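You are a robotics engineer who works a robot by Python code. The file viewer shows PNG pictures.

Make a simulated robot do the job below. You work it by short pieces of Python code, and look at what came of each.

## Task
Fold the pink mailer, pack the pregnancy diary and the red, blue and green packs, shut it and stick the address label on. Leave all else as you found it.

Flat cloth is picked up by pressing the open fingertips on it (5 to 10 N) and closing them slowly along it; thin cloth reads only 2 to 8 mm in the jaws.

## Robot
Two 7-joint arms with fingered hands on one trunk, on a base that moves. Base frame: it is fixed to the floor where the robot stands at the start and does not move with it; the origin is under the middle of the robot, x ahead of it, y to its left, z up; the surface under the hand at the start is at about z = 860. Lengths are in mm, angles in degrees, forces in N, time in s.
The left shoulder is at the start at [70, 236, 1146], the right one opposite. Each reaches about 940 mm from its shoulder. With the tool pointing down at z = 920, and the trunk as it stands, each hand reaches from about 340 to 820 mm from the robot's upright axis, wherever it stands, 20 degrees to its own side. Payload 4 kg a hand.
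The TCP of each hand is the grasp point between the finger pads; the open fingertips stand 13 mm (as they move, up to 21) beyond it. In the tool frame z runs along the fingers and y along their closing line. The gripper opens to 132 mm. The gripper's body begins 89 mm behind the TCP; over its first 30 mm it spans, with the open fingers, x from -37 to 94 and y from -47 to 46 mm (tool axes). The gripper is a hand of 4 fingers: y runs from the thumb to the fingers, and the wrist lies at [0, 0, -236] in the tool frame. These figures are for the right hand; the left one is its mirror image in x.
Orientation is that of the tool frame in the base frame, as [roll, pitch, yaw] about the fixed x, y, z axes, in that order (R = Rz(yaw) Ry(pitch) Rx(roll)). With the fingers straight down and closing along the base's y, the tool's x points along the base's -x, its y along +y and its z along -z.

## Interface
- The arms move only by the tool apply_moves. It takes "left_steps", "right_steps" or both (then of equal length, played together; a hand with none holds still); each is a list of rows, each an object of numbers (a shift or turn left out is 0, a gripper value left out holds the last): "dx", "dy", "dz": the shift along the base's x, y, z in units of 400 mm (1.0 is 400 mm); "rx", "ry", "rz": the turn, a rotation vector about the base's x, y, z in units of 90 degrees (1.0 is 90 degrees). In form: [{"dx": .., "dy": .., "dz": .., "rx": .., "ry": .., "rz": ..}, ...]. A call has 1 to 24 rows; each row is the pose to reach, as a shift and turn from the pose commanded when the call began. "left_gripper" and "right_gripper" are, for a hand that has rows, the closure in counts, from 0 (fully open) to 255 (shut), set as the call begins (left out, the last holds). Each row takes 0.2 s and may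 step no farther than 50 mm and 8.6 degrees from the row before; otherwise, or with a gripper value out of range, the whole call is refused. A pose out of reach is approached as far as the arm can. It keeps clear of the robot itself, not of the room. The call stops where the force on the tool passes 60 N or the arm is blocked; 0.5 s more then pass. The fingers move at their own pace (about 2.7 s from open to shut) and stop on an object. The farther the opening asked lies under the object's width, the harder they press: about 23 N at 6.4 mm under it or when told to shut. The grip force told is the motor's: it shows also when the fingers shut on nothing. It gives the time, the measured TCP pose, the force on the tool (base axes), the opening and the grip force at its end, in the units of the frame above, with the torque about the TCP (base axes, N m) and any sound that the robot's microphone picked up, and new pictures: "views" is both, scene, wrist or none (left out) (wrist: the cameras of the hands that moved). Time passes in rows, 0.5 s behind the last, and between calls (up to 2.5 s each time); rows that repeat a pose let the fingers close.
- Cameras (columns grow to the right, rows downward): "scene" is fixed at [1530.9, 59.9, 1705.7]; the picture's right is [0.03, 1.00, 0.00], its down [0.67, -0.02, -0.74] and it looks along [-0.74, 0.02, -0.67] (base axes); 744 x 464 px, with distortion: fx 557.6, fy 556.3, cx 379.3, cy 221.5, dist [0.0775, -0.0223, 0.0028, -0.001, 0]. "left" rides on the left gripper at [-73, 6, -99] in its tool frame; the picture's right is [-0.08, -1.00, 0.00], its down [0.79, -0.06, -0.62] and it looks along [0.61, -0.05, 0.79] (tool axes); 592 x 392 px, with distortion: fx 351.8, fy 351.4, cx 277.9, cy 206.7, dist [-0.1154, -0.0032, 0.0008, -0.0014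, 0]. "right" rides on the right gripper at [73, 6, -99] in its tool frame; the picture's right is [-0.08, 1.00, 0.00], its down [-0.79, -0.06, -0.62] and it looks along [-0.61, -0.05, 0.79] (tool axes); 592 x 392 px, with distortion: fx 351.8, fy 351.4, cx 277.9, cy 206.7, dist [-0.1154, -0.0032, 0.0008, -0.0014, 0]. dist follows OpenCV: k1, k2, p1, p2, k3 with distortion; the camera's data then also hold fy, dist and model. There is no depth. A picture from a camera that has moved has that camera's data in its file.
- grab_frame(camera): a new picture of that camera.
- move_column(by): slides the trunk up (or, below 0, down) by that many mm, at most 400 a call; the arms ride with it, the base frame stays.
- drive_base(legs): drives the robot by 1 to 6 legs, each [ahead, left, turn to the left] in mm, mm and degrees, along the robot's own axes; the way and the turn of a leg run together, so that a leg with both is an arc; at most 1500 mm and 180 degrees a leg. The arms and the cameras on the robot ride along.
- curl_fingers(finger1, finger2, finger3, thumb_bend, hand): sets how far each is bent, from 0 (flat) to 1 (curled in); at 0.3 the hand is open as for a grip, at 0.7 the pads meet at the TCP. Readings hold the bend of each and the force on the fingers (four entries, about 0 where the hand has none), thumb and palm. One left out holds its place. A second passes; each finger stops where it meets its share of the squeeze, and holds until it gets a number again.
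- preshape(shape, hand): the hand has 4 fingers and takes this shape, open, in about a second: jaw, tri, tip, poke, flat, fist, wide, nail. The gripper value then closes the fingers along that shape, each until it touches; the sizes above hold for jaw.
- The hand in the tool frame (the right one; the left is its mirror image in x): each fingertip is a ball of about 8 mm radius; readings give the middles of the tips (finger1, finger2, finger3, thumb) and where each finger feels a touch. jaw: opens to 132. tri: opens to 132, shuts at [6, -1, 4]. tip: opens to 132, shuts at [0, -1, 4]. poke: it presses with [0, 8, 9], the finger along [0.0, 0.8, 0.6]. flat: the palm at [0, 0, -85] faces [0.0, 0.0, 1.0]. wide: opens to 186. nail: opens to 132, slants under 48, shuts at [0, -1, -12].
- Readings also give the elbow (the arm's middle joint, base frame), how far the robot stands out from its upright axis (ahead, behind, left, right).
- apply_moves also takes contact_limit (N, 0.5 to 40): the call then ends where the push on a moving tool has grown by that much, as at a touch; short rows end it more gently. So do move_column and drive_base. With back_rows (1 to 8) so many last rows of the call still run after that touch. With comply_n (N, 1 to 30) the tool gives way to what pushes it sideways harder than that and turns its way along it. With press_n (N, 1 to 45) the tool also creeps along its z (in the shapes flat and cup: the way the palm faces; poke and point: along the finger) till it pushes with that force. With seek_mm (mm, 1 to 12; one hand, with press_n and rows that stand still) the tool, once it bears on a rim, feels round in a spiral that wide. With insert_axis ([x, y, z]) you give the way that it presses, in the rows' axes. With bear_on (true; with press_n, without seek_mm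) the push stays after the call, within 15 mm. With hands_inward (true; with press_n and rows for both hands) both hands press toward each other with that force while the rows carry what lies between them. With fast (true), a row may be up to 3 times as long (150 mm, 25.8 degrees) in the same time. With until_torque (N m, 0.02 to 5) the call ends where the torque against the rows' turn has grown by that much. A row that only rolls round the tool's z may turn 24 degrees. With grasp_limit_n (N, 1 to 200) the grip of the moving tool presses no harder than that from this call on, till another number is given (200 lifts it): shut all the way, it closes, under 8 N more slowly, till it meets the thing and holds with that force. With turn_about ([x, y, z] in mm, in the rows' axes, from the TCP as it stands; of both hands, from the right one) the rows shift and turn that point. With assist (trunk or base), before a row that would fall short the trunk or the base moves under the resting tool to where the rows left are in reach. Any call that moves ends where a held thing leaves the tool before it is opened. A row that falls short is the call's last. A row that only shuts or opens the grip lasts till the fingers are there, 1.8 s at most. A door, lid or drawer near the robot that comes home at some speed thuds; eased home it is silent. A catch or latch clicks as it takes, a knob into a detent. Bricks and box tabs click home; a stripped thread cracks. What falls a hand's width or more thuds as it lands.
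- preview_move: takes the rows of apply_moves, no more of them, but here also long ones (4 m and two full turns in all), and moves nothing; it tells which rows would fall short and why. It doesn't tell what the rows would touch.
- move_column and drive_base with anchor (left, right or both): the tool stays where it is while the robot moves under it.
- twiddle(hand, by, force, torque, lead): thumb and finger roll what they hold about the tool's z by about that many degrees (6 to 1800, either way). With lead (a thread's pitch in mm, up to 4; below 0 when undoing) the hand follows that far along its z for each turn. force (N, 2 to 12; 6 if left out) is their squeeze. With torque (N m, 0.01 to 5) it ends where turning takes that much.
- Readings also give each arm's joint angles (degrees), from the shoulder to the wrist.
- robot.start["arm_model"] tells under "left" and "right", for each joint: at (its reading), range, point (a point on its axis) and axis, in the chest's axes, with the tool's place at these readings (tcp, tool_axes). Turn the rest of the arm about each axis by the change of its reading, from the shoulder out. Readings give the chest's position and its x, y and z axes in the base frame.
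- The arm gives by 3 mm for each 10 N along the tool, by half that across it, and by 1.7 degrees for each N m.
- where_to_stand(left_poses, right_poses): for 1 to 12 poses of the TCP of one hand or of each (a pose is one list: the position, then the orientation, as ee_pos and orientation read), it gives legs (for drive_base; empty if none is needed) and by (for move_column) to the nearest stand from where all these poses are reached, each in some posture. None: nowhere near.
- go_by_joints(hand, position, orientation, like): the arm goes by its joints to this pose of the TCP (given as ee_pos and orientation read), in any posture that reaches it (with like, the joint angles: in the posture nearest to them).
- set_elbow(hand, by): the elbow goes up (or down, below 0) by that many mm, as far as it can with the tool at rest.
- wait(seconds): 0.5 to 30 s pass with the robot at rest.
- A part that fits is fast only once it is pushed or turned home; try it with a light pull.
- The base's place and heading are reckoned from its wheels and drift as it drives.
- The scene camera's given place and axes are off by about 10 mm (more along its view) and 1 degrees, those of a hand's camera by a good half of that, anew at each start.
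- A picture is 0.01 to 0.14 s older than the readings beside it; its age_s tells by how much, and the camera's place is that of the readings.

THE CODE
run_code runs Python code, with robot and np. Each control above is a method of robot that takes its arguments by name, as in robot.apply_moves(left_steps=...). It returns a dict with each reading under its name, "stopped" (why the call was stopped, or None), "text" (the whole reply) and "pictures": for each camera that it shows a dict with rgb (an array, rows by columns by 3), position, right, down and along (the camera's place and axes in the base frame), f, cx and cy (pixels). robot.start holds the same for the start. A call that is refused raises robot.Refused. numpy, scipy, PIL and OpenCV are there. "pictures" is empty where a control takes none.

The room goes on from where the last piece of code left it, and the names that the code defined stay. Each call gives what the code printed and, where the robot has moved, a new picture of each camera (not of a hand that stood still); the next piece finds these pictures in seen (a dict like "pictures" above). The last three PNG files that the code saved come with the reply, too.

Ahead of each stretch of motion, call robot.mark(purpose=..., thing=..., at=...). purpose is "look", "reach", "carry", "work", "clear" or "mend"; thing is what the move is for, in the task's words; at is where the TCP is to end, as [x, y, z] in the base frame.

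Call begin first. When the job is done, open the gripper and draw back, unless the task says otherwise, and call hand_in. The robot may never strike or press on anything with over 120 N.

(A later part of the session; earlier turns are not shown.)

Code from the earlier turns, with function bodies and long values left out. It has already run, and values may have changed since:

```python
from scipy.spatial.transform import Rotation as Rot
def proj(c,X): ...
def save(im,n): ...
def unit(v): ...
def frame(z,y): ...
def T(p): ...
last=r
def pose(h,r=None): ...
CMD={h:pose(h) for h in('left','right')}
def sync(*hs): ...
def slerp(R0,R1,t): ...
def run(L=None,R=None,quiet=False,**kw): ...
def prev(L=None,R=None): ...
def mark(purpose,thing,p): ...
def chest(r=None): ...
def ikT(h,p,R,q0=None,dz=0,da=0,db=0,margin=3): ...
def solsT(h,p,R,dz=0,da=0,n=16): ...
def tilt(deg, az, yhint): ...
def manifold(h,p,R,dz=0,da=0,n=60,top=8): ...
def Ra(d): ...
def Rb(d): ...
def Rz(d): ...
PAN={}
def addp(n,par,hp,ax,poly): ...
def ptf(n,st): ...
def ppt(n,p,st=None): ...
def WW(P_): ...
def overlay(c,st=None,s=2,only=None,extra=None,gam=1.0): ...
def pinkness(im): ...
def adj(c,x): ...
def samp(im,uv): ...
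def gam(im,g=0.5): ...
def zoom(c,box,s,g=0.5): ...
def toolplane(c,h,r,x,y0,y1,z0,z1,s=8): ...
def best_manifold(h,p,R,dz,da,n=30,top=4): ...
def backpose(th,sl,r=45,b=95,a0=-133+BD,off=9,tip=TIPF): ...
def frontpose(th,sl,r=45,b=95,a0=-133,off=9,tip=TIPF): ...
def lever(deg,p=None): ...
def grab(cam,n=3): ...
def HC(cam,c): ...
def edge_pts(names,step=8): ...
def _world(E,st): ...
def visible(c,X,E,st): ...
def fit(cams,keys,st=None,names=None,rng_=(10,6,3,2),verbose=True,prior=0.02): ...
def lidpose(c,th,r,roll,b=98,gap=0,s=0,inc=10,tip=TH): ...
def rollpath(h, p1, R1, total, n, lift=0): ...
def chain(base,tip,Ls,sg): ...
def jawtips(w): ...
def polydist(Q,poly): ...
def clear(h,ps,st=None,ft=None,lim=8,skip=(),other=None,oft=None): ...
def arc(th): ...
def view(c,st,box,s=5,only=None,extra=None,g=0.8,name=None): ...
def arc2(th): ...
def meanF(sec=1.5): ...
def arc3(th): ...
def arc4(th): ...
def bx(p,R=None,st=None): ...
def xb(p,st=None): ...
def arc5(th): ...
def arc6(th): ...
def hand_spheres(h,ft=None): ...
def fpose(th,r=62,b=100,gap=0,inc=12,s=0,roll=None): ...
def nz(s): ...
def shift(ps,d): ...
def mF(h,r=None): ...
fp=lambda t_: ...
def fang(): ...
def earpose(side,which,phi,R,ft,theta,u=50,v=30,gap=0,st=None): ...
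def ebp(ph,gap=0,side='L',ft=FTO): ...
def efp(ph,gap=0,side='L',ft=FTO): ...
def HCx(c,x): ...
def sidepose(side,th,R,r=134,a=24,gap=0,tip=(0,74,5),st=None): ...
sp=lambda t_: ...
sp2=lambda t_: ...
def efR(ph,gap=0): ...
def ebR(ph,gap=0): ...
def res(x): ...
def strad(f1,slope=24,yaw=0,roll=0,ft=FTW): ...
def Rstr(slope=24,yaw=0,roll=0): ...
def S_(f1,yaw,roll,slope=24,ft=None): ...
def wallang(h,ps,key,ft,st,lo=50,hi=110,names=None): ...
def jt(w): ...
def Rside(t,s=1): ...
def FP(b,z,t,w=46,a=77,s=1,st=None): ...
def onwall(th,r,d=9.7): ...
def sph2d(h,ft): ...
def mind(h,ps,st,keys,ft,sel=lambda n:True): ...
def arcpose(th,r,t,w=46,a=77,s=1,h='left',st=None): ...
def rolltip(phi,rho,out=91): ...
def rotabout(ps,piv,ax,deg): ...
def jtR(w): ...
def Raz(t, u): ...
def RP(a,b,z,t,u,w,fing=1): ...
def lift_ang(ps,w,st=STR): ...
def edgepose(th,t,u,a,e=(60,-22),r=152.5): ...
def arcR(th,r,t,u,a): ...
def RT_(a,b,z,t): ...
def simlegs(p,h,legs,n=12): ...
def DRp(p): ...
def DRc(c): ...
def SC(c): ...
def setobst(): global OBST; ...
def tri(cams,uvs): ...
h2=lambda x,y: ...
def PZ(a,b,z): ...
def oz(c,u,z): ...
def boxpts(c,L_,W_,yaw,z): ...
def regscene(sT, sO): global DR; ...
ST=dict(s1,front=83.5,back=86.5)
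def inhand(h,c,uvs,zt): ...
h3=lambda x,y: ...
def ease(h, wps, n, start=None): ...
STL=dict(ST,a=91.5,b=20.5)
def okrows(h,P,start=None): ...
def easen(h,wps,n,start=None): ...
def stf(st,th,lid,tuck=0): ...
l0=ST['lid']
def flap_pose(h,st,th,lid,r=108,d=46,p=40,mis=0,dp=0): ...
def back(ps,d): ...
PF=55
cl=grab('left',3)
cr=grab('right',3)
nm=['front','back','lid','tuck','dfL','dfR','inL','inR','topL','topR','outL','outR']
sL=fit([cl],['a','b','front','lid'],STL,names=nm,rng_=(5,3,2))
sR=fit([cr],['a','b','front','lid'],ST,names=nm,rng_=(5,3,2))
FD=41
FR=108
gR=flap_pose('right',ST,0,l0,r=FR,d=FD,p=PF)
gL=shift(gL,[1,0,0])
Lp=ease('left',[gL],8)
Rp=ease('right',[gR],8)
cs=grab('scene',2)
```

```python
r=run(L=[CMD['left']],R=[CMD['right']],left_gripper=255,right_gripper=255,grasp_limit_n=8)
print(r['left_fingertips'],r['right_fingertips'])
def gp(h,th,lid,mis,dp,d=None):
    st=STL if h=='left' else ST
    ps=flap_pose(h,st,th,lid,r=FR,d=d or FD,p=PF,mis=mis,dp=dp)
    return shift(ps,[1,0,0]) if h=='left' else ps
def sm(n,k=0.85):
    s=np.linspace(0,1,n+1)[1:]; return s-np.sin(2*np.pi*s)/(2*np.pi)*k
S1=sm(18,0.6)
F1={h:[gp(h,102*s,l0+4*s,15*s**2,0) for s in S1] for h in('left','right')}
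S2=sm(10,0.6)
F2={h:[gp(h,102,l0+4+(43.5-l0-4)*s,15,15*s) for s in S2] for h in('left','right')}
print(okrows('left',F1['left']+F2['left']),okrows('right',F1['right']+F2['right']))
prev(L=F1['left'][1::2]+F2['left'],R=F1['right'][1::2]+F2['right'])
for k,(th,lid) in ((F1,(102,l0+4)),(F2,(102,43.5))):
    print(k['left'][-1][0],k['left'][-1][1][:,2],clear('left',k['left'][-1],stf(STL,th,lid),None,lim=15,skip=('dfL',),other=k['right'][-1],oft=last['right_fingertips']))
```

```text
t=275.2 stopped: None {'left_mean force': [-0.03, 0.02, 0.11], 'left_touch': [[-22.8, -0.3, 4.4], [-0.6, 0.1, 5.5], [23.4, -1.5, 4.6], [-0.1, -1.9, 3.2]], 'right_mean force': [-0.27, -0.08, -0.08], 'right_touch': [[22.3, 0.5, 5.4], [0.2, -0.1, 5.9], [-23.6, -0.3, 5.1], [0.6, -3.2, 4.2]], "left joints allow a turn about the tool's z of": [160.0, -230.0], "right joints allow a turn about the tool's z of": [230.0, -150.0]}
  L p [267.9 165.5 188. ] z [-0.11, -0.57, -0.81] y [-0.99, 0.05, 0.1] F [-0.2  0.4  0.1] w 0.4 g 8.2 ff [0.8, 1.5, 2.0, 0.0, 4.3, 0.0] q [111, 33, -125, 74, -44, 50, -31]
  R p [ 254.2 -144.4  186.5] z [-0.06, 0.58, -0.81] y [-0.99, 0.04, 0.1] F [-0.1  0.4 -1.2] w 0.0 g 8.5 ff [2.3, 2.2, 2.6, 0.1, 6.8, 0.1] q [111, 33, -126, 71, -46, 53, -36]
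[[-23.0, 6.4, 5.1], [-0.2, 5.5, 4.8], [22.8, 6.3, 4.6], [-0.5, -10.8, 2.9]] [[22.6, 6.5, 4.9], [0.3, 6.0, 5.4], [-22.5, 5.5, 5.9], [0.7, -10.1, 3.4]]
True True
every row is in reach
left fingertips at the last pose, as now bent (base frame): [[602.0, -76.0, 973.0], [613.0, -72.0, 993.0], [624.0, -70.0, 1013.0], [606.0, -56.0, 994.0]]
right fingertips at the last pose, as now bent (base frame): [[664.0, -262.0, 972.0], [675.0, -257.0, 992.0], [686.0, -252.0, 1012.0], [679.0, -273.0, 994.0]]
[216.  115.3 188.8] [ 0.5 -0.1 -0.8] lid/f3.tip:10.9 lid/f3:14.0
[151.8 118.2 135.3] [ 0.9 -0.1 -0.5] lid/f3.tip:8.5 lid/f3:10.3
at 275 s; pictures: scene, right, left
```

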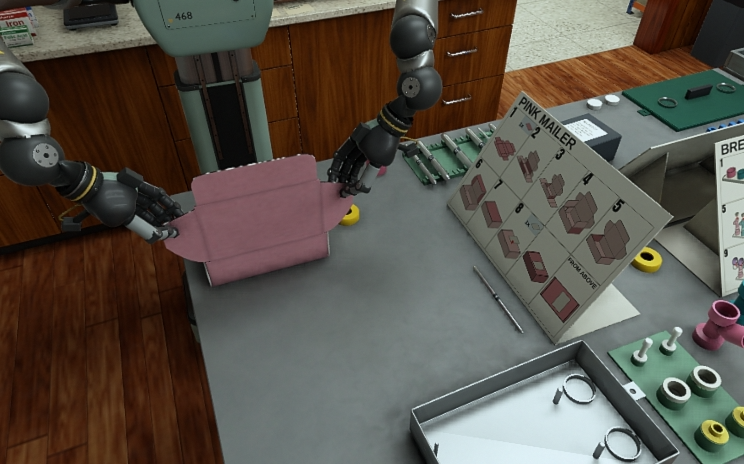

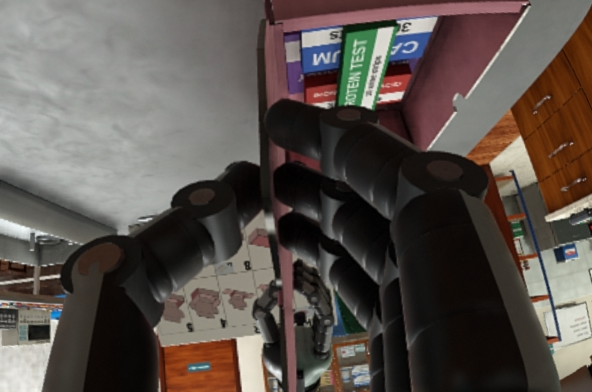

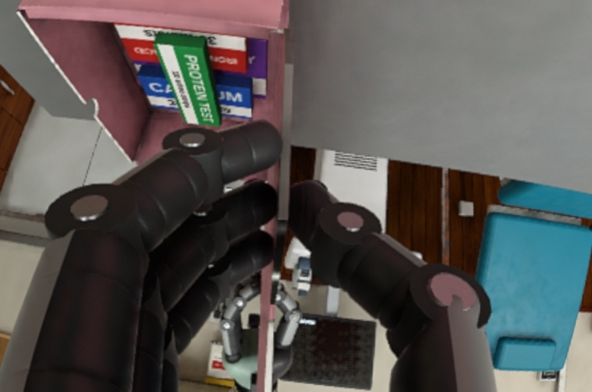

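```python
mark('work','dust flaps of the pink mailer',F1['right'][-1][0])
r=run(L=F1['left'],R=F1['right'])
print(r['left_fingertips'],r['right_fingertips'],r['left_moment'],r['right_moment'])
cl=grab('left',2); cr=grab('right',2); cs=grab('scene',2)
sS=fit([cs],['a','b','yaw','back','lid','tuck'],stf(ST,102,l0+4),names=['back','lid','tuck','outL','outR'],rng_=(8,5,3,2))
view(cs,sS,(130,110,400,300),s=3,name='s.png');
save(np.hstack([overlay(cl,stf(STL,102,l0+4),s=2,gam=0.7),]),'l.png'); save(overlay(cr,stf(ST,102,l0+4),s=2,gam=0.7),'r.png')
```

```text
t=279.4 stopped: None {'left_touch': [[-23.9, 0.7, 4.6], [-1.3, -1.2, 4.6], [22.5, -3.3, 3.2], [1.8, -4.1, 4.2]], 'right_touch': [[23.0, 1.7, 4.5], [0.4, -1.3, 5.2], [-22.5, -2.4, 5.4], [-0.2, -4.4, 4.2]], "left joints allow a turn about the tool's z of": [270.0, -90.0], "right joints allow a turn about the tool's z of": [90.0, -260.0]}
  L p [216.2 117.7 190.5] z [0.55, -0.05, -0.84] y [-0.09, -1.0, -0.0] F [0.2 4.  1.6] w 0.8 g 7.9 ff [2.8, 1.4, 0.8, 0.0, 8.5, 0.0] q [113, 27, -110, 115, -70, -19, 84]
  R p [207.3 -93.2 189.9] z [0.55, 0.01, -0.83] y [0.0, 1.0, 0.01] F [-0.7 -3.5  3. ] w 0.0 g 8.1 ff [3.4, 1.9, 1.4, 0.0, 9.6, 0.0] q [113, 32, -110, 117, -68, -20, 80]
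[[-23.1, 6.2, 3.6], [-0.2, 5.5, 4.8], [22.8, 4.4, 4.0], [-0.5, -10.8, 2.9]] [[22.8, 7.2, 5.0], [0.3, 6.0, 5.4], [-23.2, 4.3, 4.5], [-0.7, -10.5, 4.1]] [-0.03, -0.01, 0.04] [0.03, 0.06, -0.05]
{'a': 86.4, 'b': 14.5, 'yaw': -2.2, 'back': 85.0, 'lid': -0.0, 'tuck': -4.7} n 270 med 0.18
at 279 s; pictures: scene, right, left, s.png, l.png, r.png
```

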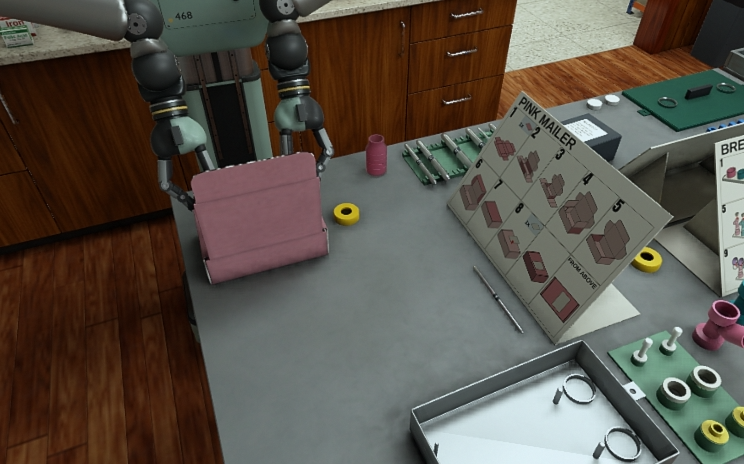

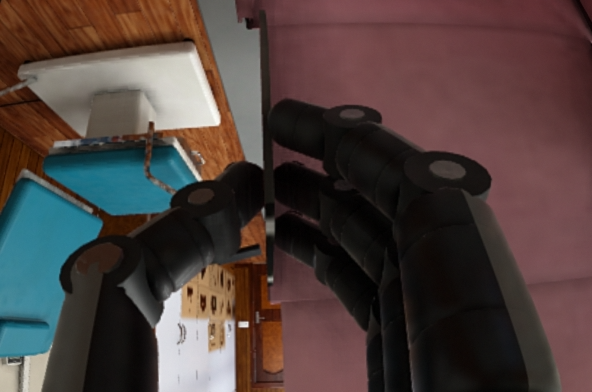

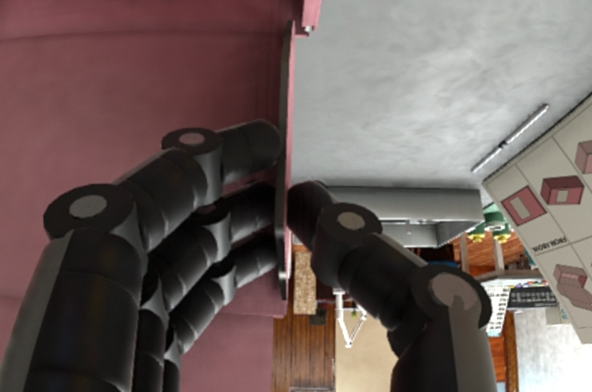

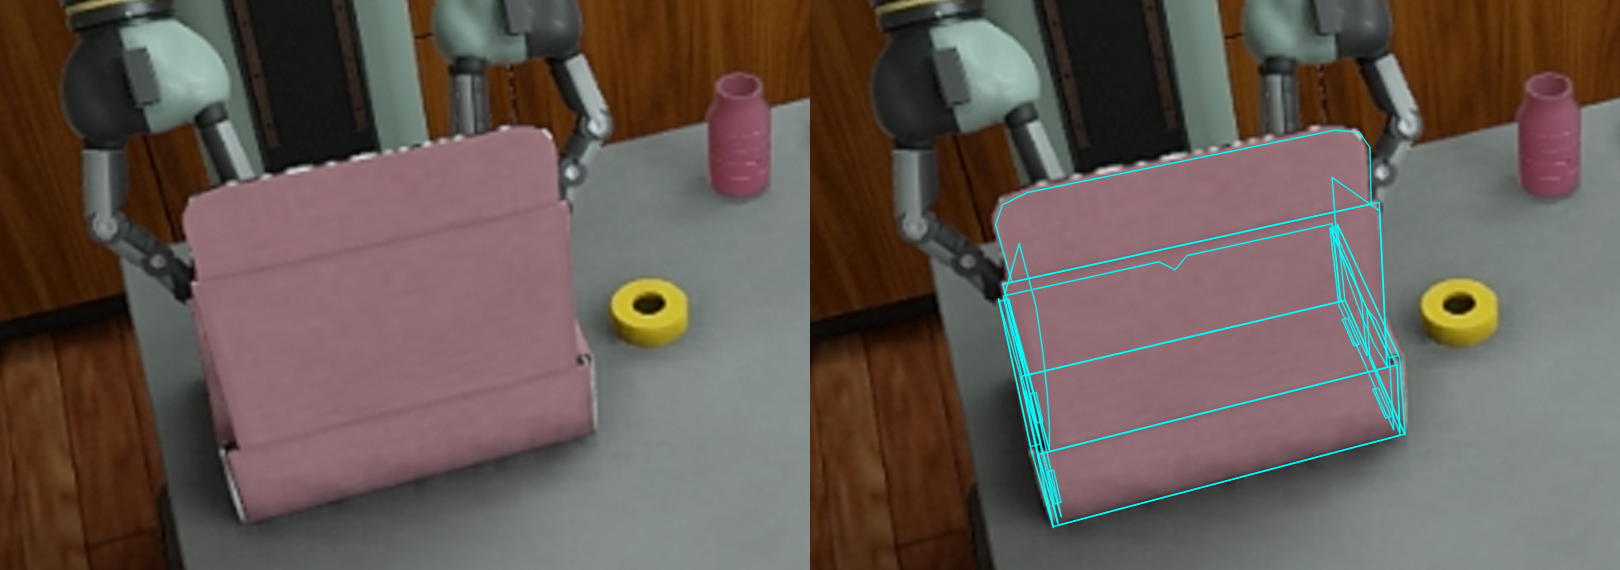

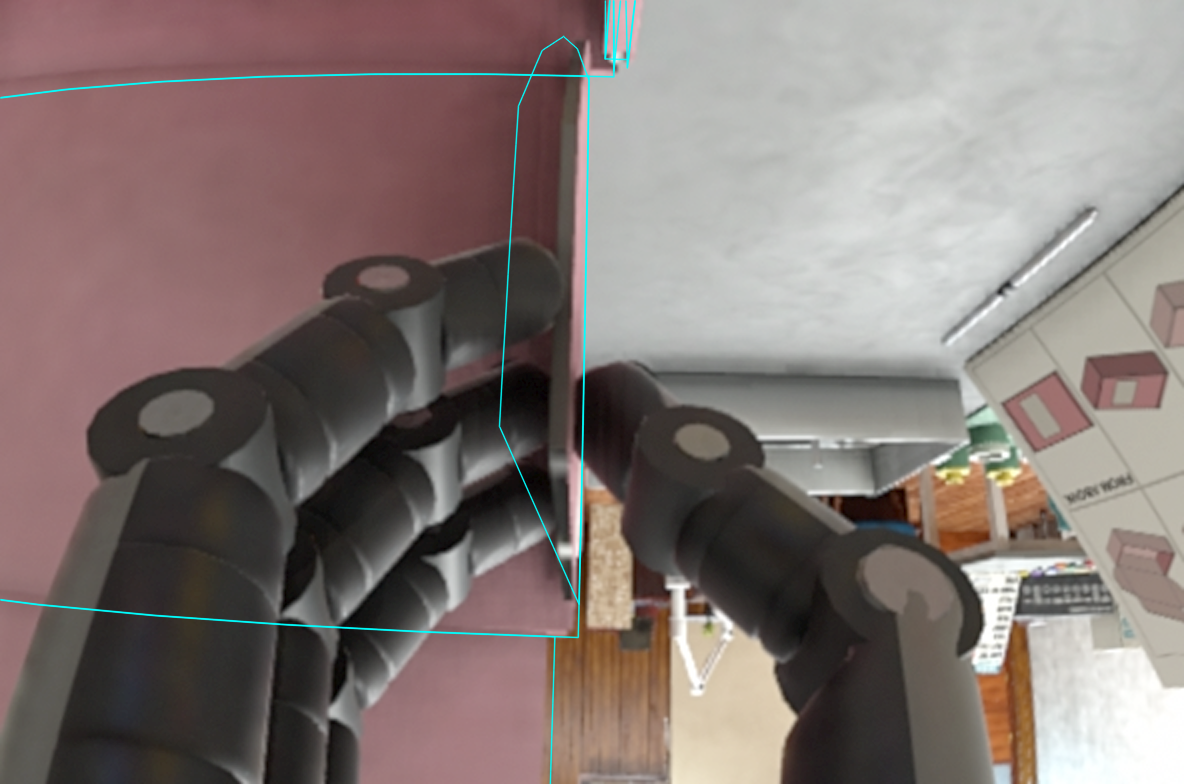

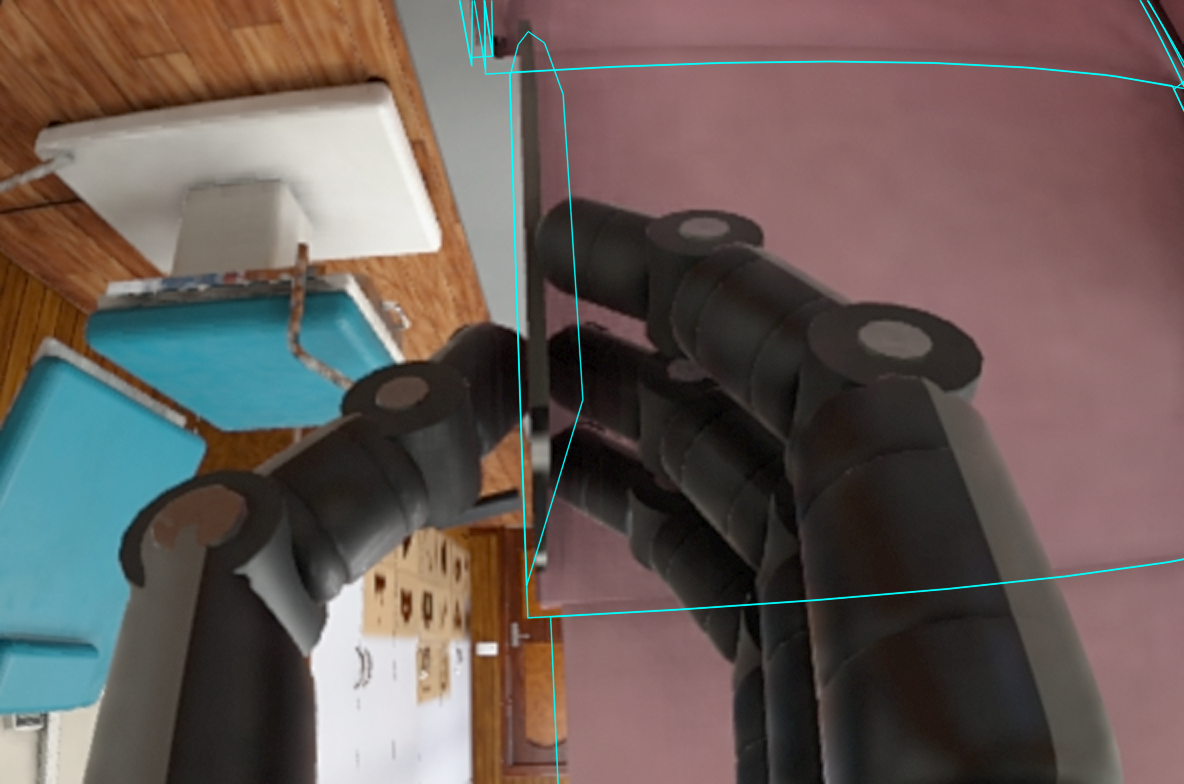

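```python
save(np.hstack([zoom(cl,(240,0,340,330),4,0.6),zoom(cr,(220,0,320,330),4,0.6)]),'z.png')
for h,c,st in(('left',cl,STL),('right',cr,ST)):
    n='dfL' if h=='left' else 'dfR'
    for th in (86,90,94,98,102):
        s2=stf(st,th,0); s2['a']-=6; s2['back']=85.5
        print(h,th,proj(c,WW(ppt(n,PAN[n][3],s2))).round(0).astype(int).tolist())
```

```text
left 86 [[294, 33], [297, 18], [301, 13], [307, 23], [312, 56], [312, 225], [288, 301]]
left 90 [[294, 33], [295, 18], [296, 13], [297, 23], [299, 55], [296, 224], [288, 301]]
left 94 [[294, 33], [293, 18], [291, 13], [288, 23], [285, 55], [280, 224], [288, 301]]
left 98 [[294, 33], [290, 18], [286, 13], [279, 23], [271, 56], [264, 224], [288, 301]]
left 102 [[294, 33], [288, 18], [281, 14], [270, 24], [257, 57], [248, 224], [288, 301]]
right 86 [[253, 32], [248, 17], [243, 12], [235, 21], [227, 52], [228, 213], [263, 292]]
right 90 [[253, 32], [250, 16], [248, 11], [244, 20], [240, 50], [244, 212], [263, 292]]
right 94 [[253, 32], [253, 16], [253, 11], [253, 20], [254, 50], [260, 211], [263, 292]]
right 98 [[253, 32], [255, 16], [258, 11], [262, 20], [267, 50], [275, 211], [263, 292]]
right 102 [[253, 32], [257, 17], [263, 11], [271, 20], [281, 51], [291, 210], [263, 292]]
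at 279 s; pictures: z.png
```

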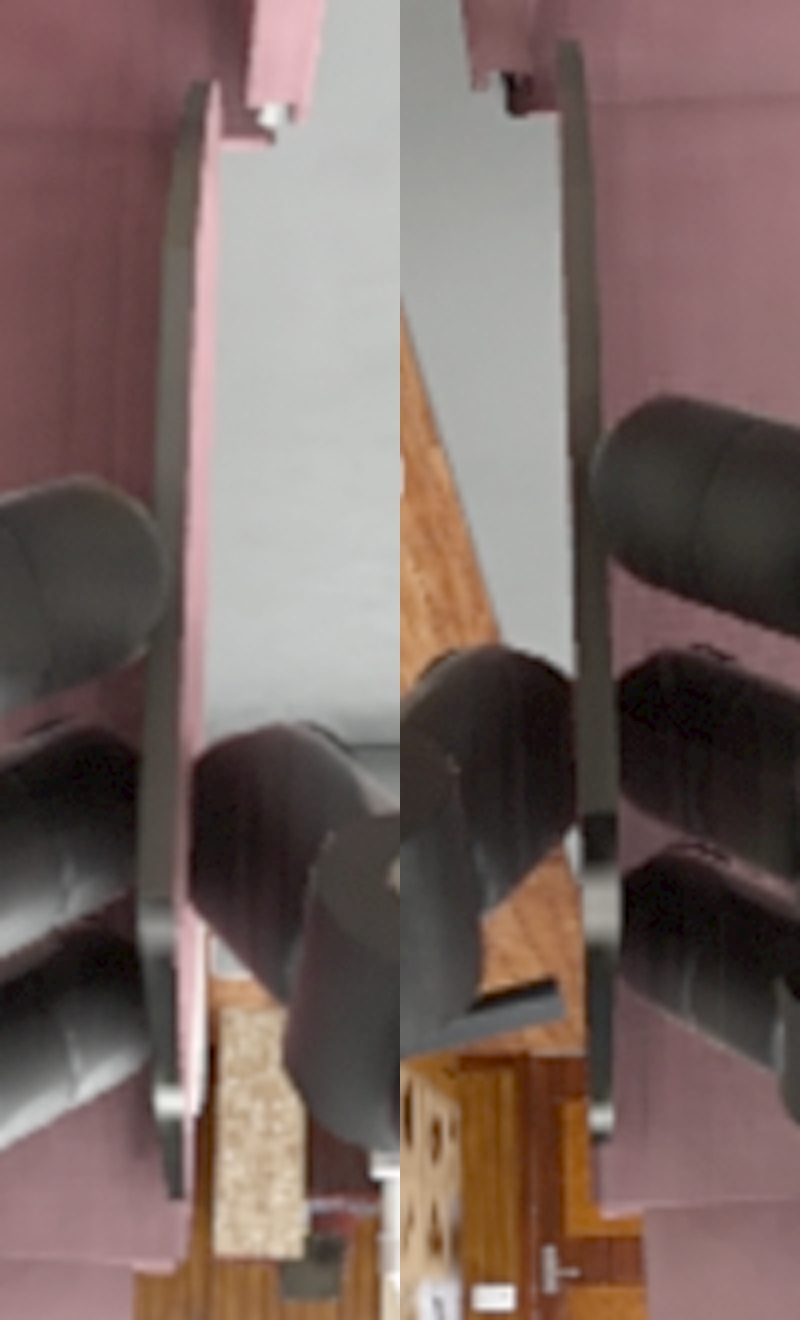

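```python
for s_ in (ST,STL): s_['a']-=6.3; s_['yaw']=-2.4; s_['back']=86
ST['b']-=1.0; STL['b']-=0.5
hinge=ppt('lid',np.array([[227.5,0,0]]),ST)[0]; axb=Rz(ST['yaw'])@np.array([0,1.,0]); print(hinge)
def lower(h,ang_,slip,extra):
    p,R=CMD[h]; q,_=rotabout((p,R),hinge,axb,-ang_); u=q-hinge; u-=axb*(u@axb); u=unit(u)
    R2=Rot.from_rotvec(-axb*np.radians(ang_-slip)).as_matrix()@R
    q=q+ (Rot.from_rotvec(-axb*np.radians(ang_)).as_matrix()@R-R2)@np.array([0,-1,4.])
    return q+u*extra,R2
F2={h:[lower(h,44*s,14*s,1.5*min(1,3*s)) for s in sm(11,0.6)] for h in('left','right')}
print(F2['left'][-1],okrows('left',F2['left']))
mark('work','lid of the pink mailer',F2['right'][-1][0])
r=run(L=F2['left'],R=F2['right'])
cl=grab('left',2); cr=grab('right',2); cs=grab('scene',2)
sS=fit([cs],['a','b','yaw','back','lid','tuck'],stf(ST,95,44,-3),names=['back','lid','tuck','outL','outR'],rng_=(8,5,3,2))
view(cs,sS,(130,110,400,300),s=3,name='s.png');
```

```text
[245.2   8.   76.3]
(array([146.4, 118.2, 135.4]), array([[ 0.4, -0.1,  0.9],
       [-0.1, -1. , -0.1],
       [ 0.9, -0. , -0.4]])) True
t=281.9 stopped: None {'left_touch': [[-22.4, 1.4, 5.1], [-0.8, -1.2, 4.5], [21.8, -4.3, 4.2], [1.5, -4.1, 3.3]], 'right_touch': [[23.6, 2.1, 5.3], [1.3, -0.6, 4.9], [-22.1, -1.9, 5.7], [-1.1, -3.2, 4.7]], 'right hand out of reach, approached as far as the arm can': 'row 10 (row 10: the arm would meet the other arm; short by 5.0 mm and 1.0 degrees)', "left joints allow a turn about the tool's z of": [20.0, -10.0], "right joints allow a turn about the tool's z of": [20.0, -320.0]}
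  L p [150.2 118.4 140.7] z [0.88, -0.07, -0.47] y [-0.09, -1.0, -0.02] F [0.8 3.1 4.2] w 0.5 g 7.7 ff [3.1, 1.5, 1.2, 0.1, 9.1, 0.0] q [118, -19, -145, 133, -85, -53, 164]
  R p [142.9 -90.4 141.4] z [0.87, -0.0, -0.49] y [-0.0, 1.0, -0.01] F [-0.1 -3.8 -1.6] w 0.0 g 8.1 ff [3.7, 1.8, 0.5, 0.0, 9.8, 0.0] q [115, -6, -143, 135, -85, -60, 153]
{'a': 89.3, 'b': 15.2, 'yaw': -1.8, 'back': 86.4, 'lid': 38.3, 'tuck': -2.7} n 264 med 0.41
at 282 s; pictures: scene, right, left, s.png
```

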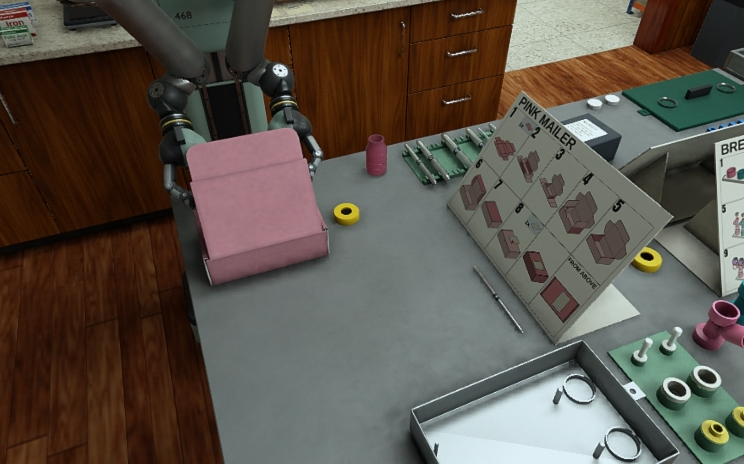

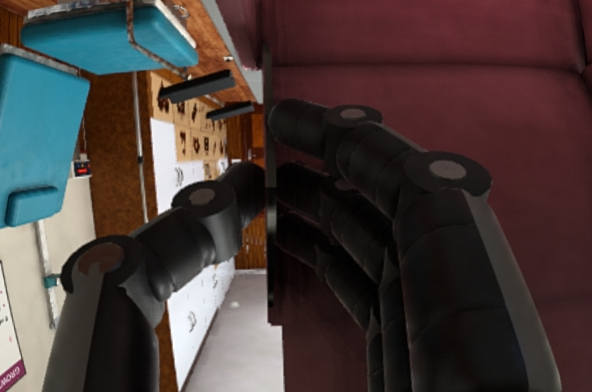

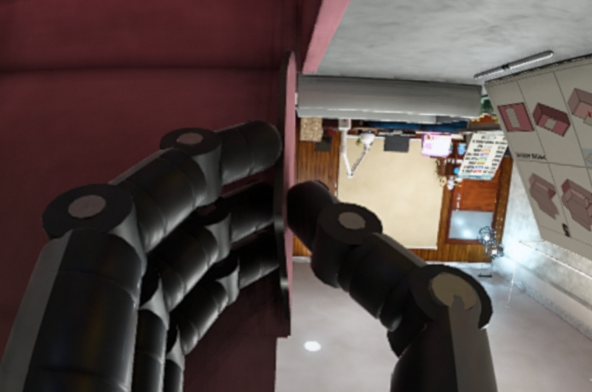

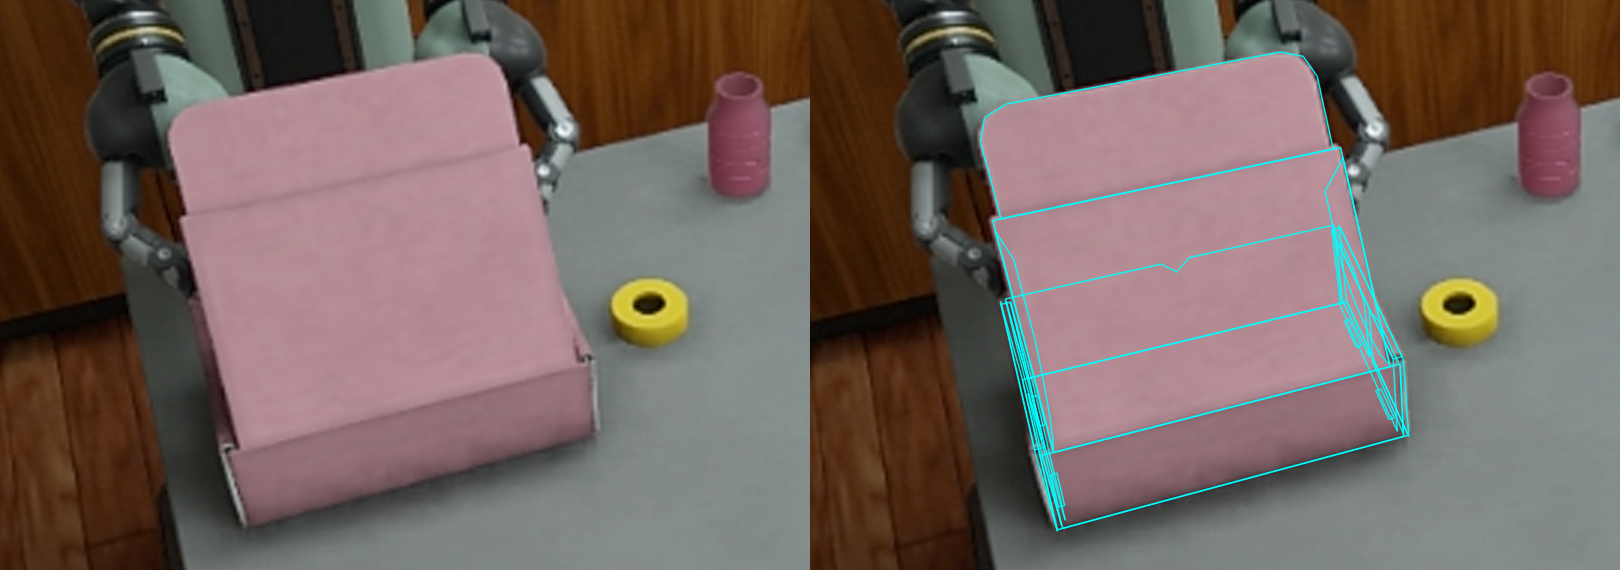

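```python
print(last['text'])
for h in('left','right'):
    print(h,'elbow',T(last[h+'_elbow']))
    q0=np.array(last[h+'_joint angles']); p,R=pose(h)
    seen_=set()
    rng=np.random.default_rng(0)
    sols=[]
    for k in range(40):
        qq=q0+rng.normal(0,1,7)*[25,30,25,5,25,25,60]
        q,ep,er,pts=ikT(h,p,R,q0=qq,margin=0)
        if ep<0.5 and er<0.3: sols.append((pts[3][1]*(1 if h=='left' else -1),np.round(q).astype(int).tolist(),pts[3].round(0).tolist()))
    for s in sorted(sols)[::3]: print('  ',s[1],s[2])
```

```text
t: 281.9
left_ee_pos: [604.9, -68.7, 1000.7]
left_orientation: [-177.1, -62.2, 13.1]
left_ft_force: [-0.4, 3.2, 4.2]
left_moment: [-0.02, -0.02, 0.07]
left_grip_width: 0.5
left_grip_force: 7.7
left_shape: jaw
left_bend: [0.7, 0.71, 0.72, 0.69]
left_finger forces: [3.1, 1.5, 1.2, 0.1, 9.1, 0.0]
left_fingertips: [[-23.1, 8.2, 3.8], [0.7, 5.0, 5.3], [23.9, 2.9, 4.1], [-0.5, -10.8, 2.9]]
left_touch: [[-22.4, 1.4, 5.1], [-0.8, -1.2, 4.5], [21.8, -4.3, 4.2], [1.5, -4.1, 3.3]]
left_joint angles: [117.5, -19.0, -145.4, 132.9, -84.9, -53.0, 163.8]
left_elbow: [452.1, -105.0, 1407.1]
right_ee_pos: [673.2, -266.2, 1001.4]
right_orientation: [-178.8, 60.8, -157.6]
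right_ft_force: [1.3, -3.6, -1.6]
right_moment: [0.08, -0.03, -0.05]
right_grip_width: 0.0
right_grip_force: 8.1
right_shape: wide
right_bend: [0.7, 0.71, 0.71, 0.69]
right_finger forces: [3.7, 1.8, 0.5, 0.0, 9.8, 0.0]
right_fingertips: [[22.5, 7.8, 6.0], [0.3, 6.0, 5.4], [-22.7, 4.4, 4.8], [0.6, -9.8, 3.1]]
right_touch: [[23.6, 2.1, 5.3], [1.3, -0.6, 4.9], [-22.1, -1.9, 5.7], [-1.1, -3.2, 4.7]]
right_joint angles: [115.1, -5.8, -143.1, 134.6, -84.8, -60.0, 152.6]
right_elbow: [561.0, -369.0, 1404.9]
right hand out of reach, approached as far as the arm can: row 10 (row 10: the arm would meet the other arm; short by 5.0 mm and 1.0 degrees)
left joints allow a turn about the tool's z of: [20.0, -10.0]
right joints allow a turn about the tool's z of: [20.0, -320.0]
trunk travel left (down, up): [-759.0, 181.0]
robot x, y, heading: [131.1, -323.9, 18.1]
stands out: [559.0, 288.0, 308.0, 299.0]
chest position: [136.6, -318.3, 1279.5]
chest axes: [[0.951, 0.3091, -0.0031], [-0.3091, 0.951, 0.0003], [0.003, 0.0007, 1.0]]
left elbow [ -5.4 139.5 547.1]
   [119, -20, -147, 133, -81, -53, 163] [-11.0, 131.0, 551.0]
   [119, -20, -147, 133, -81, -53, 163] [-11.0, 132.0, 551.0]
   [119, -20, -147, 133, -81, -53, 163] [-11.0, 132.0, 551.0]
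   [119, -20, -147, 133, -81, -53, 163] [-11.0, 132.0, 551.0]
   [119, -20, -147, 133, -81, -53, 163] [-11.0, 132.0, 551.0]
   [119, -20, -147, 133, -81, -53, 163] [-11.0, 132.0, 551.0]
   [119, -20, -147, 133, -82, -53, 163] [-10.0, 133.0, 550.0]
   [118, -19, -146, 133, -83, -53, 163] [-7.0, 137.0, 549.0]
   [118, -19, -146, 133, -83, -54, 162] [-5.0, 140.0, 547.0]
   [118, -18, -146, 133, -84, -54, 162] [-4.0, 142.0, 547.0]
   [117, -18, -146, 133, -84, -54, 162] [-3.0, 143.0, 546.0]
   [117, -18, -146, 133, -84, -54, 162] [-3.0, 144.0, 546.0]
   [117, -18, -146, 132, -84, -54, 162] [-3.0, 144.0, 546.0]
   [53, 42, -77, 134, -43, -91, 31] [-58.0, 479.0, 257.0]
right elbow [   1.2 -146.   544.9]
   [119, -11, -147, 135, -77, -58, 153] [-9.0, -119.0, 559.0]
   [119, -11, -147, 134, -77, -58, 153] [-9.0, -120.0, 559.0]
   [119, -11, -147, 134, -78, -58, 153] [-9.0, -121.0, 558.0]
   [119, -11, -147, 134, -78, -59, 153] [-9.0, -122.0, 559.0]
   [118, -9, -146, 134, -79, -59, 152] [-6.0, -130.0, 555.0]
   [118, -9, -145, 134, -80, -59, 152] [-4.0, -133.0, 553.0]
   [116, -7, -144, 134, -82, -60, 152] [-0.0, -144.0, 548.0]
   [115, -6, -143, 134, -83, -60, 151] [2.0, -152.0, 544.0]
   [115, -5, -143, 134, -84, -60, 151] [3.0, -156.0, 542.0]
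   [115, -5, -143, 134, -84, -60, 150] [3.0, -157.0, 542.0]
   [115, -5, -142, 134, -84, -60, 150] [3.0, -157.0, 542.0]
   [38, 38, -54, 135, -73, -87, 43] [-139.0, -390.0, 203.0]
   [52, 46, -73, 136, -45, -85, 31] [-123.0, -427.0, 263.0]
   [63, 49, -90, 136, -23, -84, 20] [-111.0, -439.0, 303.0]
at 282 s; pictures: none, as the robot has not moved
```

```python
sync()
for k in('a','yaw'): pass
ST.update(a=89.3,b=15.0,yaw=-2.0,back=86.4,lid=38.3,tuck=-2.7,dfL=92,dfR=92); STL.update(a=88.2,b=19.7,yaw=-2.0,back=86.4,lid=38.3,tuck=-2.7,dfL=92,dfR=92)
TB=-15; WO=70
def Rtk(pitch,lean,st):
    p_=np.radians(pitch); R=frame([np.cos(p_),0,-np.sin(p_)],[-np.sin(p_),0,-np.cos(p_)])
    return Rz(st['yaw'])@Ra(lean)@R
def tuck_pose(st,lid,tau,s,pitch,lean=15,gap=0,th=None,b=None):
    s2=dict(st); s2.update(lid=lid,tuck=tau)
    c=ppt('tuck',np.array([[377+s,TB if b is None else b,-(1.5+8.8+gap)]]),s2)[0]
    R=Rtk(pitch,lean,st); th=np.array(jtR(WO)[3] if th is None else th,float)
    return (c-R@th,R),s2
print(Rtk(75,15,ST)[:,2], jtR(WO))
def sroll(lid,tau,pitch,s0=59,ref=(38.3,-2.7,78)): return s0-9.3*np.radians((lid-ref[0])+(tau-ref[1])-(ref[2]-pitch))
q=None
for lid,tau,pitch in [(38.3,-2.7,78),(38.3,25,72),(38.3,50,66),(38.3,75,60),(50,90,54),(64,103,46),(72,100,42)]:
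    s=sroll(lid,tau,pitch); ps,s2=tuck_pose(ST,lid,tau,s,pitch)
    q,ep,er,pts=ikT('right',*ps,q0=q if q is not None else [110,30,-115,120,-50,20,0])
    print(lid,tau,round(s,1),ps[0].round(0),'edge',xb(ppt('tuck',np.array([[444.5,0,0]]),s2)[0]).round(0),np.round(q).astype(int),round(ep,1),clear('right',ps,s2,jtR(WO),lim=12,other=CMD['left'] if tau<80 else None,oft=last['left_fingertips']))
```

```text
[ 0.3  0.2 -0.9] [[23, 43.0, 5], [0, 43.0, 5], [-23, 43.0, 5], [0, -44.0, 4]]
38.3 -2.7 59.0 [ 95.   1. 250.] edge [ 37.  -0. 257.] [ 126   29 -109  121  -58   14    7] 0.0 tuck/thumb.tip:-0.2 tuck/thumb:7.0
38.3 25 55.5 [ 76.   3. 227.] edge [ 15.  -0. 233.] [ 126   28 -110  129  -57    2   14] 0.1 tuck/thumb.tip:-0.2 tuck/thumb:8.0
38.3 50 52.4 [ 69.   4. 201.] edge [  6.  -0. 205.] [ 124   25 -112  135  -58  -10   20] 0.1 tuck/thumb.tip:-0.2 tuck/thumb:7.8
38.3 75 49.3 [ 72.   5. 174.] edge [  9.  -0. 177.] [ 121   21 -115  137  -59  -23   25] 0.0 tuck/thumb.tip:-0.2 tuck/thumb:6.8
50 90 45.9 [ 62.   7. 131.] edge [  3.  -0. 131.] [ 116   12 -121  139  -63  -38   36] 0.0 tuck/thumb.tip:-0.2 tuck/thumb:4.8
64 103 42.9 [61.  8. 85.] edge [ 9. -0. 86.] [ 108   -4 -129  135  -74  -53   58] 0.0 tuck/thumb.tip:-0.2 tuck/thumb:2.3
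72 100 42.7 [57.  9. 63.] edge [ 6. -0. 65.] [ 107  -18 -138  132  -81  -56   78] 0.1 tuck/thumb.tip:-0.2 tuck/thumb:2.2 front/thumb.tip:5.0
at 282 s; pictures: none, as the robot has not moved
```

```python
WO=120
def sroll(lid,tau,pitch,s0=59,ref=(38.3,-2.7,86)): return s0-9.3*np.radians((lid-ref[0])+(tau-ref[1])-(ref[2]-pitch))
q=None
for lid,tau,pitch in [(38.3,-2.7,86),(38.3,25,82),(38.3,50,78),(38.3,75,73),(50,90,68),(64,103,62),(72,100,58)]:
    s=sroll(lid,tau,pitch); ps,s2=tuck_pose(ST,lid,tau,s,pitch,lean=15)
    q,ep,er,pts=ikT('right',*ps,q0=q if q is not None else [110,30,-115,120,-50,20,0])
    print(lid,tau,round(s,1),ps[0].round(0),np.round(q).astype(int),round(ep,1),'wrist',pts[5].round(0),clear('right',ps,s2,jtR(WO),lim=16,other=CMD['left'] if tau<80 else None,oft=last['left_fingertips']))
out=np.array([0,-4.5,0.]); r0=shift(CMD['right'],out)
pre,_=tuck_pose(ST,38.3,-2.7,59,86,gap=10)
w1=back(r0,48)
w2=(np.array([45,-85,235.]),slerp(r0[1],pre[1],0.45))
w3=(pre[0]+[-22,-18,32],slerp(r0[1],pre[1],0.9))
P=easen('right',[w1,w2,w3,pre],22,start=r0); print(len(P))
for i,b_ in enumerate(P):
    w=min(WO,30+49*0.2*(i+1))
    print(b_[0].round(0),round(w),clear('right',b_,ST,jtR(w),lim=14,other=CMD['left'],oft=last['left_fingertips']))
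prev(R=P)
```

```text
38.3 -2.7 59.0 [ 70.   1. 254.] [ 126   29 -108  119  -58   23    5] 0.0 wrist [ 52. -60. 482.] tuck/thumb.tip:-0.2 tuck/thumb:4.6
38.3 25 55.2 [ 51.   3. 231.] [ 125   30 -108  127  -57   14   11] 0.0 wrist [ 16. -57. 457.] tuck/thumb.tip:-0.2 tuck/thumb:6.9
38.3 50 51.7 [ 43.   4. 204.] [ 123   29 -110  131  -56    5   15] 0.0 wrist [ -8. -54. 428.] tuck/thumb.tip:-0.2 tuck/thumb:7.9
38.3 75 48.5 [ 46.   6. 177.] [ 121   26 -112  134  -56   -6   18] 0.0 wrist [-25. -50. 395.] tuck/thumb.tip:-0.2 tuck/thumb:7.8
50 90 45.0 [ 35.   8. 133.] [ 116   21 -116  137  -56  -21   23] 0.1 wrist [-55. -46. 344.] tuck/thumb.tip:-0.2 tuck/thumb:6.6
64 103 41.6 [33.  9. 85.] [ 109   14 -122  137  -57  -37   28] 0.1 wrist [-80. -41. 287.] tuck/thumb.tip:-0.2 tuck/thumb:4.4
72 100 41.4 [29. 11. 61.] [ 105    9 -126  136  -60  -46   35] 0.1 wrist [-98. -37. 255.] tuck/thumb.tip:-0.2 tuck/thumb:4.3 table/f1.tip:5.9 front/thumb.tip:6.3 table/f2.tip:11.9 table/f1:12.7 front/thumb:13.5
24
[139. -95. 144.] 40 
[135. -95. 146.] 50 
[130. -95. 149.] 59 
[121. -95. 154.] 69 
[109. -95. 161.] 79 
[ 99. -94. 169.] 89 
[ 91. -93. 177.] 99 
[ 84. -92. 186.] 108 
[ 75. -90. 197.] 118 
[ 66. -89. 209.] 120 
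[ 55. -87. 222.] 120 
[ 47. -83. 234.] 120 
[ 47. -73. 245.] 120 
[ 49. -60. 256.] 120 
[ 51. -49. 265.] 120 tuck/thumb.tip:13.0
[ 53. -38. 274.] 120 
[ 55. -29. 281.] 120 
[ 57. -22. 286.] 120 
[ 61. -15. 283.] 120 
[ 67.  -9. 276.] 120 
[ 72.  -5. 269.] 120 tuck/thumb.tip:10.5
[ 75.  -3. 265.] 120 tuck/thumb.tip:9.9
[ 77.  -1. 262.] 120 tuck/thumb.tip:9.9
[ 79.   1. 259.] 120 tuck/thumb.tip:9.8
right hand would fall short: row 3, 4, 5, 6, 7, 8, 9, 10, 11, 12, 13, 14, 15, 16, 17, 18, 19, 20 (row 3: the arm would meet the other arm; short by 8.0 mm and 0.0 degrees; another posture of the arm reaches the last pose; with assist the robot looks for a place from which the rows are in reach)
right fingertips at the last pose, as now bent (base frame): [[580.0, -225.0, 1107.0], [574.0, -203.0, 1114.0], [568.0, -182.0, 1120.0], [589.0, -199.0, 1117.0]]
at 282 s; pictures: scene
```

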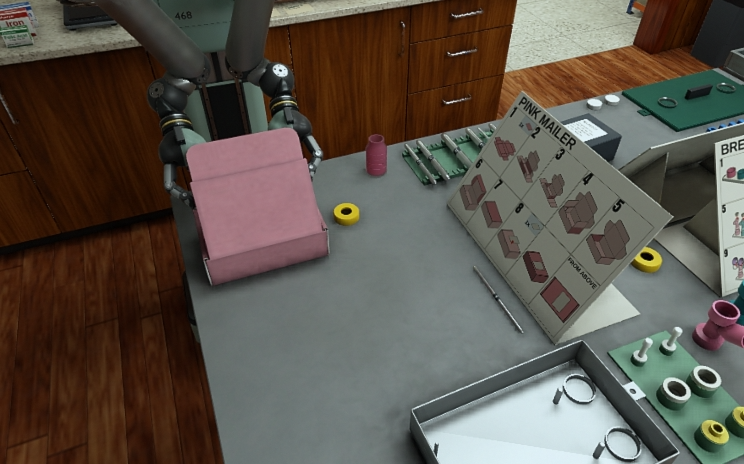

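```python
def turn(R,yaw=0,pitch=0):
    return Rz(yaw)@Rot.from_rotvec(np.array([0,1.,0])*np.radians(pitch)).as_matrix()@R
for yw,pt in((22,8),(30,12)):
    w1=(back(r0,44)[0]+[0,-10,0],turn(r0[1],yw,pt))
    w2=(np.array([50,-95,240.]),slerp(w1[1],pre[1],0.5))
    w3=(pre[0]+[-22,-18,36],slerp(w1[1],pre[1],0.92))
    P=easen('right',[w1,w2,w3,pre],21,start=r0); print(len(P))
    for i,b_ in enumerate(P):
        w=min(WO,30+49*0.2*(i+0.0))
        c_=clear('right',b_,ST,jtR(w),lim=12,other=CMD['left'],oft=last['left_fingertips'])
        if c_: print(b_[0].round(0),round(w),c_)
    prev(R=P)
```

```text
22
[ 53. -60. 265.] 120 tuck/thumb.tip:8.9
[ 71.  -6. 272.] 120 tuck/thumb.tip:11.5
[ 75.  -3. 266.] 120 tuck/thumb.tip:10.1
[ 77.  -1. 262.] 120 tuck/thumb.tip:10.0
[ 79.   1. 259.] 120 tuck/thumb.tip:9.8
right hand would fall short: row 8, 9, 10, 11, 12, 13, 14, 15 (row 8: joint 4 at its end (1 is at the shoulder); short by 14.0 mm and 6.0 degrees; another posture of the arm reaches the last pose; with assist the robot looks for a place from which the rows are in reach)
right fingertips at the last pose, as now bent (base frame): [[580.0, -225.0, 1107.0], [574.0, -203.0, 1114.0], [568.0, -182.0, 1120.0], [589.0, -199.0, 1117.0]]
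22
[ 52. -67. 260.] 120 tuck/thumb.tip:6.5
[ 54. -48. 274.] 120 tuck/thumb.tip:10.8
[ 71.  -6. 272.] 120 tuck/thumb.tip:11.4
[ 75.  -3. 266.] 120 tuck/thumb.tip:10.1
[ 77.  -1. 263.] 120 tuck/thumb.tip:9.9
[ 79.   1. 259.] 120 tuck/thumb.tip:9.8
every row is in reach
right fingertips at the last pose, as now bent (base frame): [[580.0, -225.0, 1107.0], [574.0, -203.0, 1114.0], [568.0, -182.0, 1120.0], [589.0, -199.0, 1117.0]]
at 282 s; pictures: scene
```

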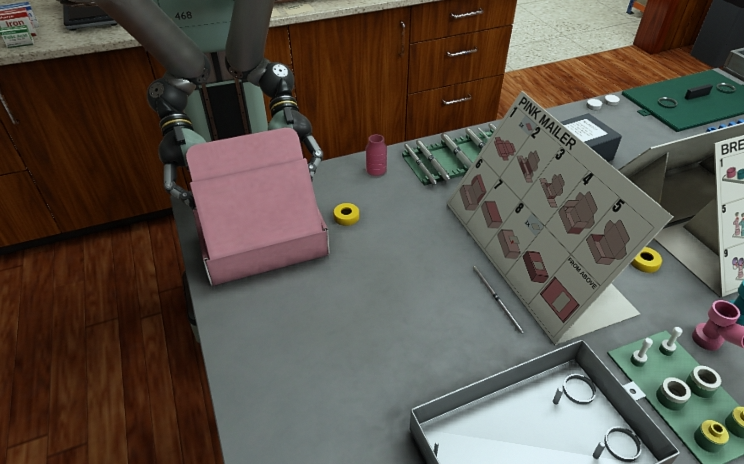

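```python
l1=shift(CMD['left'],[0,3.5,0]); r1=shift(CMD['right'],[0,-3.5,0])
pr_=prev(L=[l1],R=[r1])
if 'every row is in reach' in pr_['text']:
    mark('clear','dust flap of the pink mailer',r1[0])
    r=run(L=[l1,l1],R=[r1,r1],right_gripper=int(255*(1-34/186)))
    cs=grab('scene',2)
    sS=fit([cs],['a','b','yaw','back','lid','tuck'],ST,names=['back','lid','tuck','outL','outR'],rng_=(5,3,2))
```

```text
every row is in reach
left fingertips at the last pose, as now bent (base frame): [[598.0, -75.0, 976.0], [608.0, -69.0, 996.0], [617.0, -65.0, 1017.0], [602.0, -54.0, 997.0]]
right fingertips at the last pose, as now bent (base frame): [[666.0, -263.0, 978.0], [676.0, -261.0, 999.0], [687.0, -257.0, 1019.0], [680.0, -276.0, 1000.0]]
t=282.8 stopped: None {'left_touch': [[-22.1, 0.7, 4.2], [-0.1, -0.6, 5.8], [22.2, -3.3, 3.6], [1.5, -3.4, 4.1]], 'right_touch': [None, None, None, [0.1, -4.9, 4.2]], "left joints allow a turn about the tool's z of": [330.0, -10.0], "right joints allow a turn about the tool's z of": [20.0, -320.0]}
  L p [148.6 121.  141.2] z [0.88, -0.07, -0.47] y [-0.1, -1.0, -0.02] F [-0.7  1.9  3.4] w 0.4 g 7.9 ff [2.6, 1.6, 2.2, 0.0, 8.4, 0.1] q [117, -19, -146, 133, -85, -53, 164]
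  R p [144.4 -91.6 141.7] z [0.87, -0.0, -0.49] y [-0.01, 1.0, -0.01] F [-1.1 -1.  -0.4] w 1.5 g 0.0 ff [0.0, 0.0, 0.0, 0.0, 1.4, 0.0] q [117, -7, -145, 135, -82, -60, 152]
{'a': 90.1, 'b': 14.6, 'yaw': -1.3, 'back': 86.6, 'lid': 38.1, 'tuck': -2.6} n 264 med 0.4
at 283 s; pictures: scene, right
```

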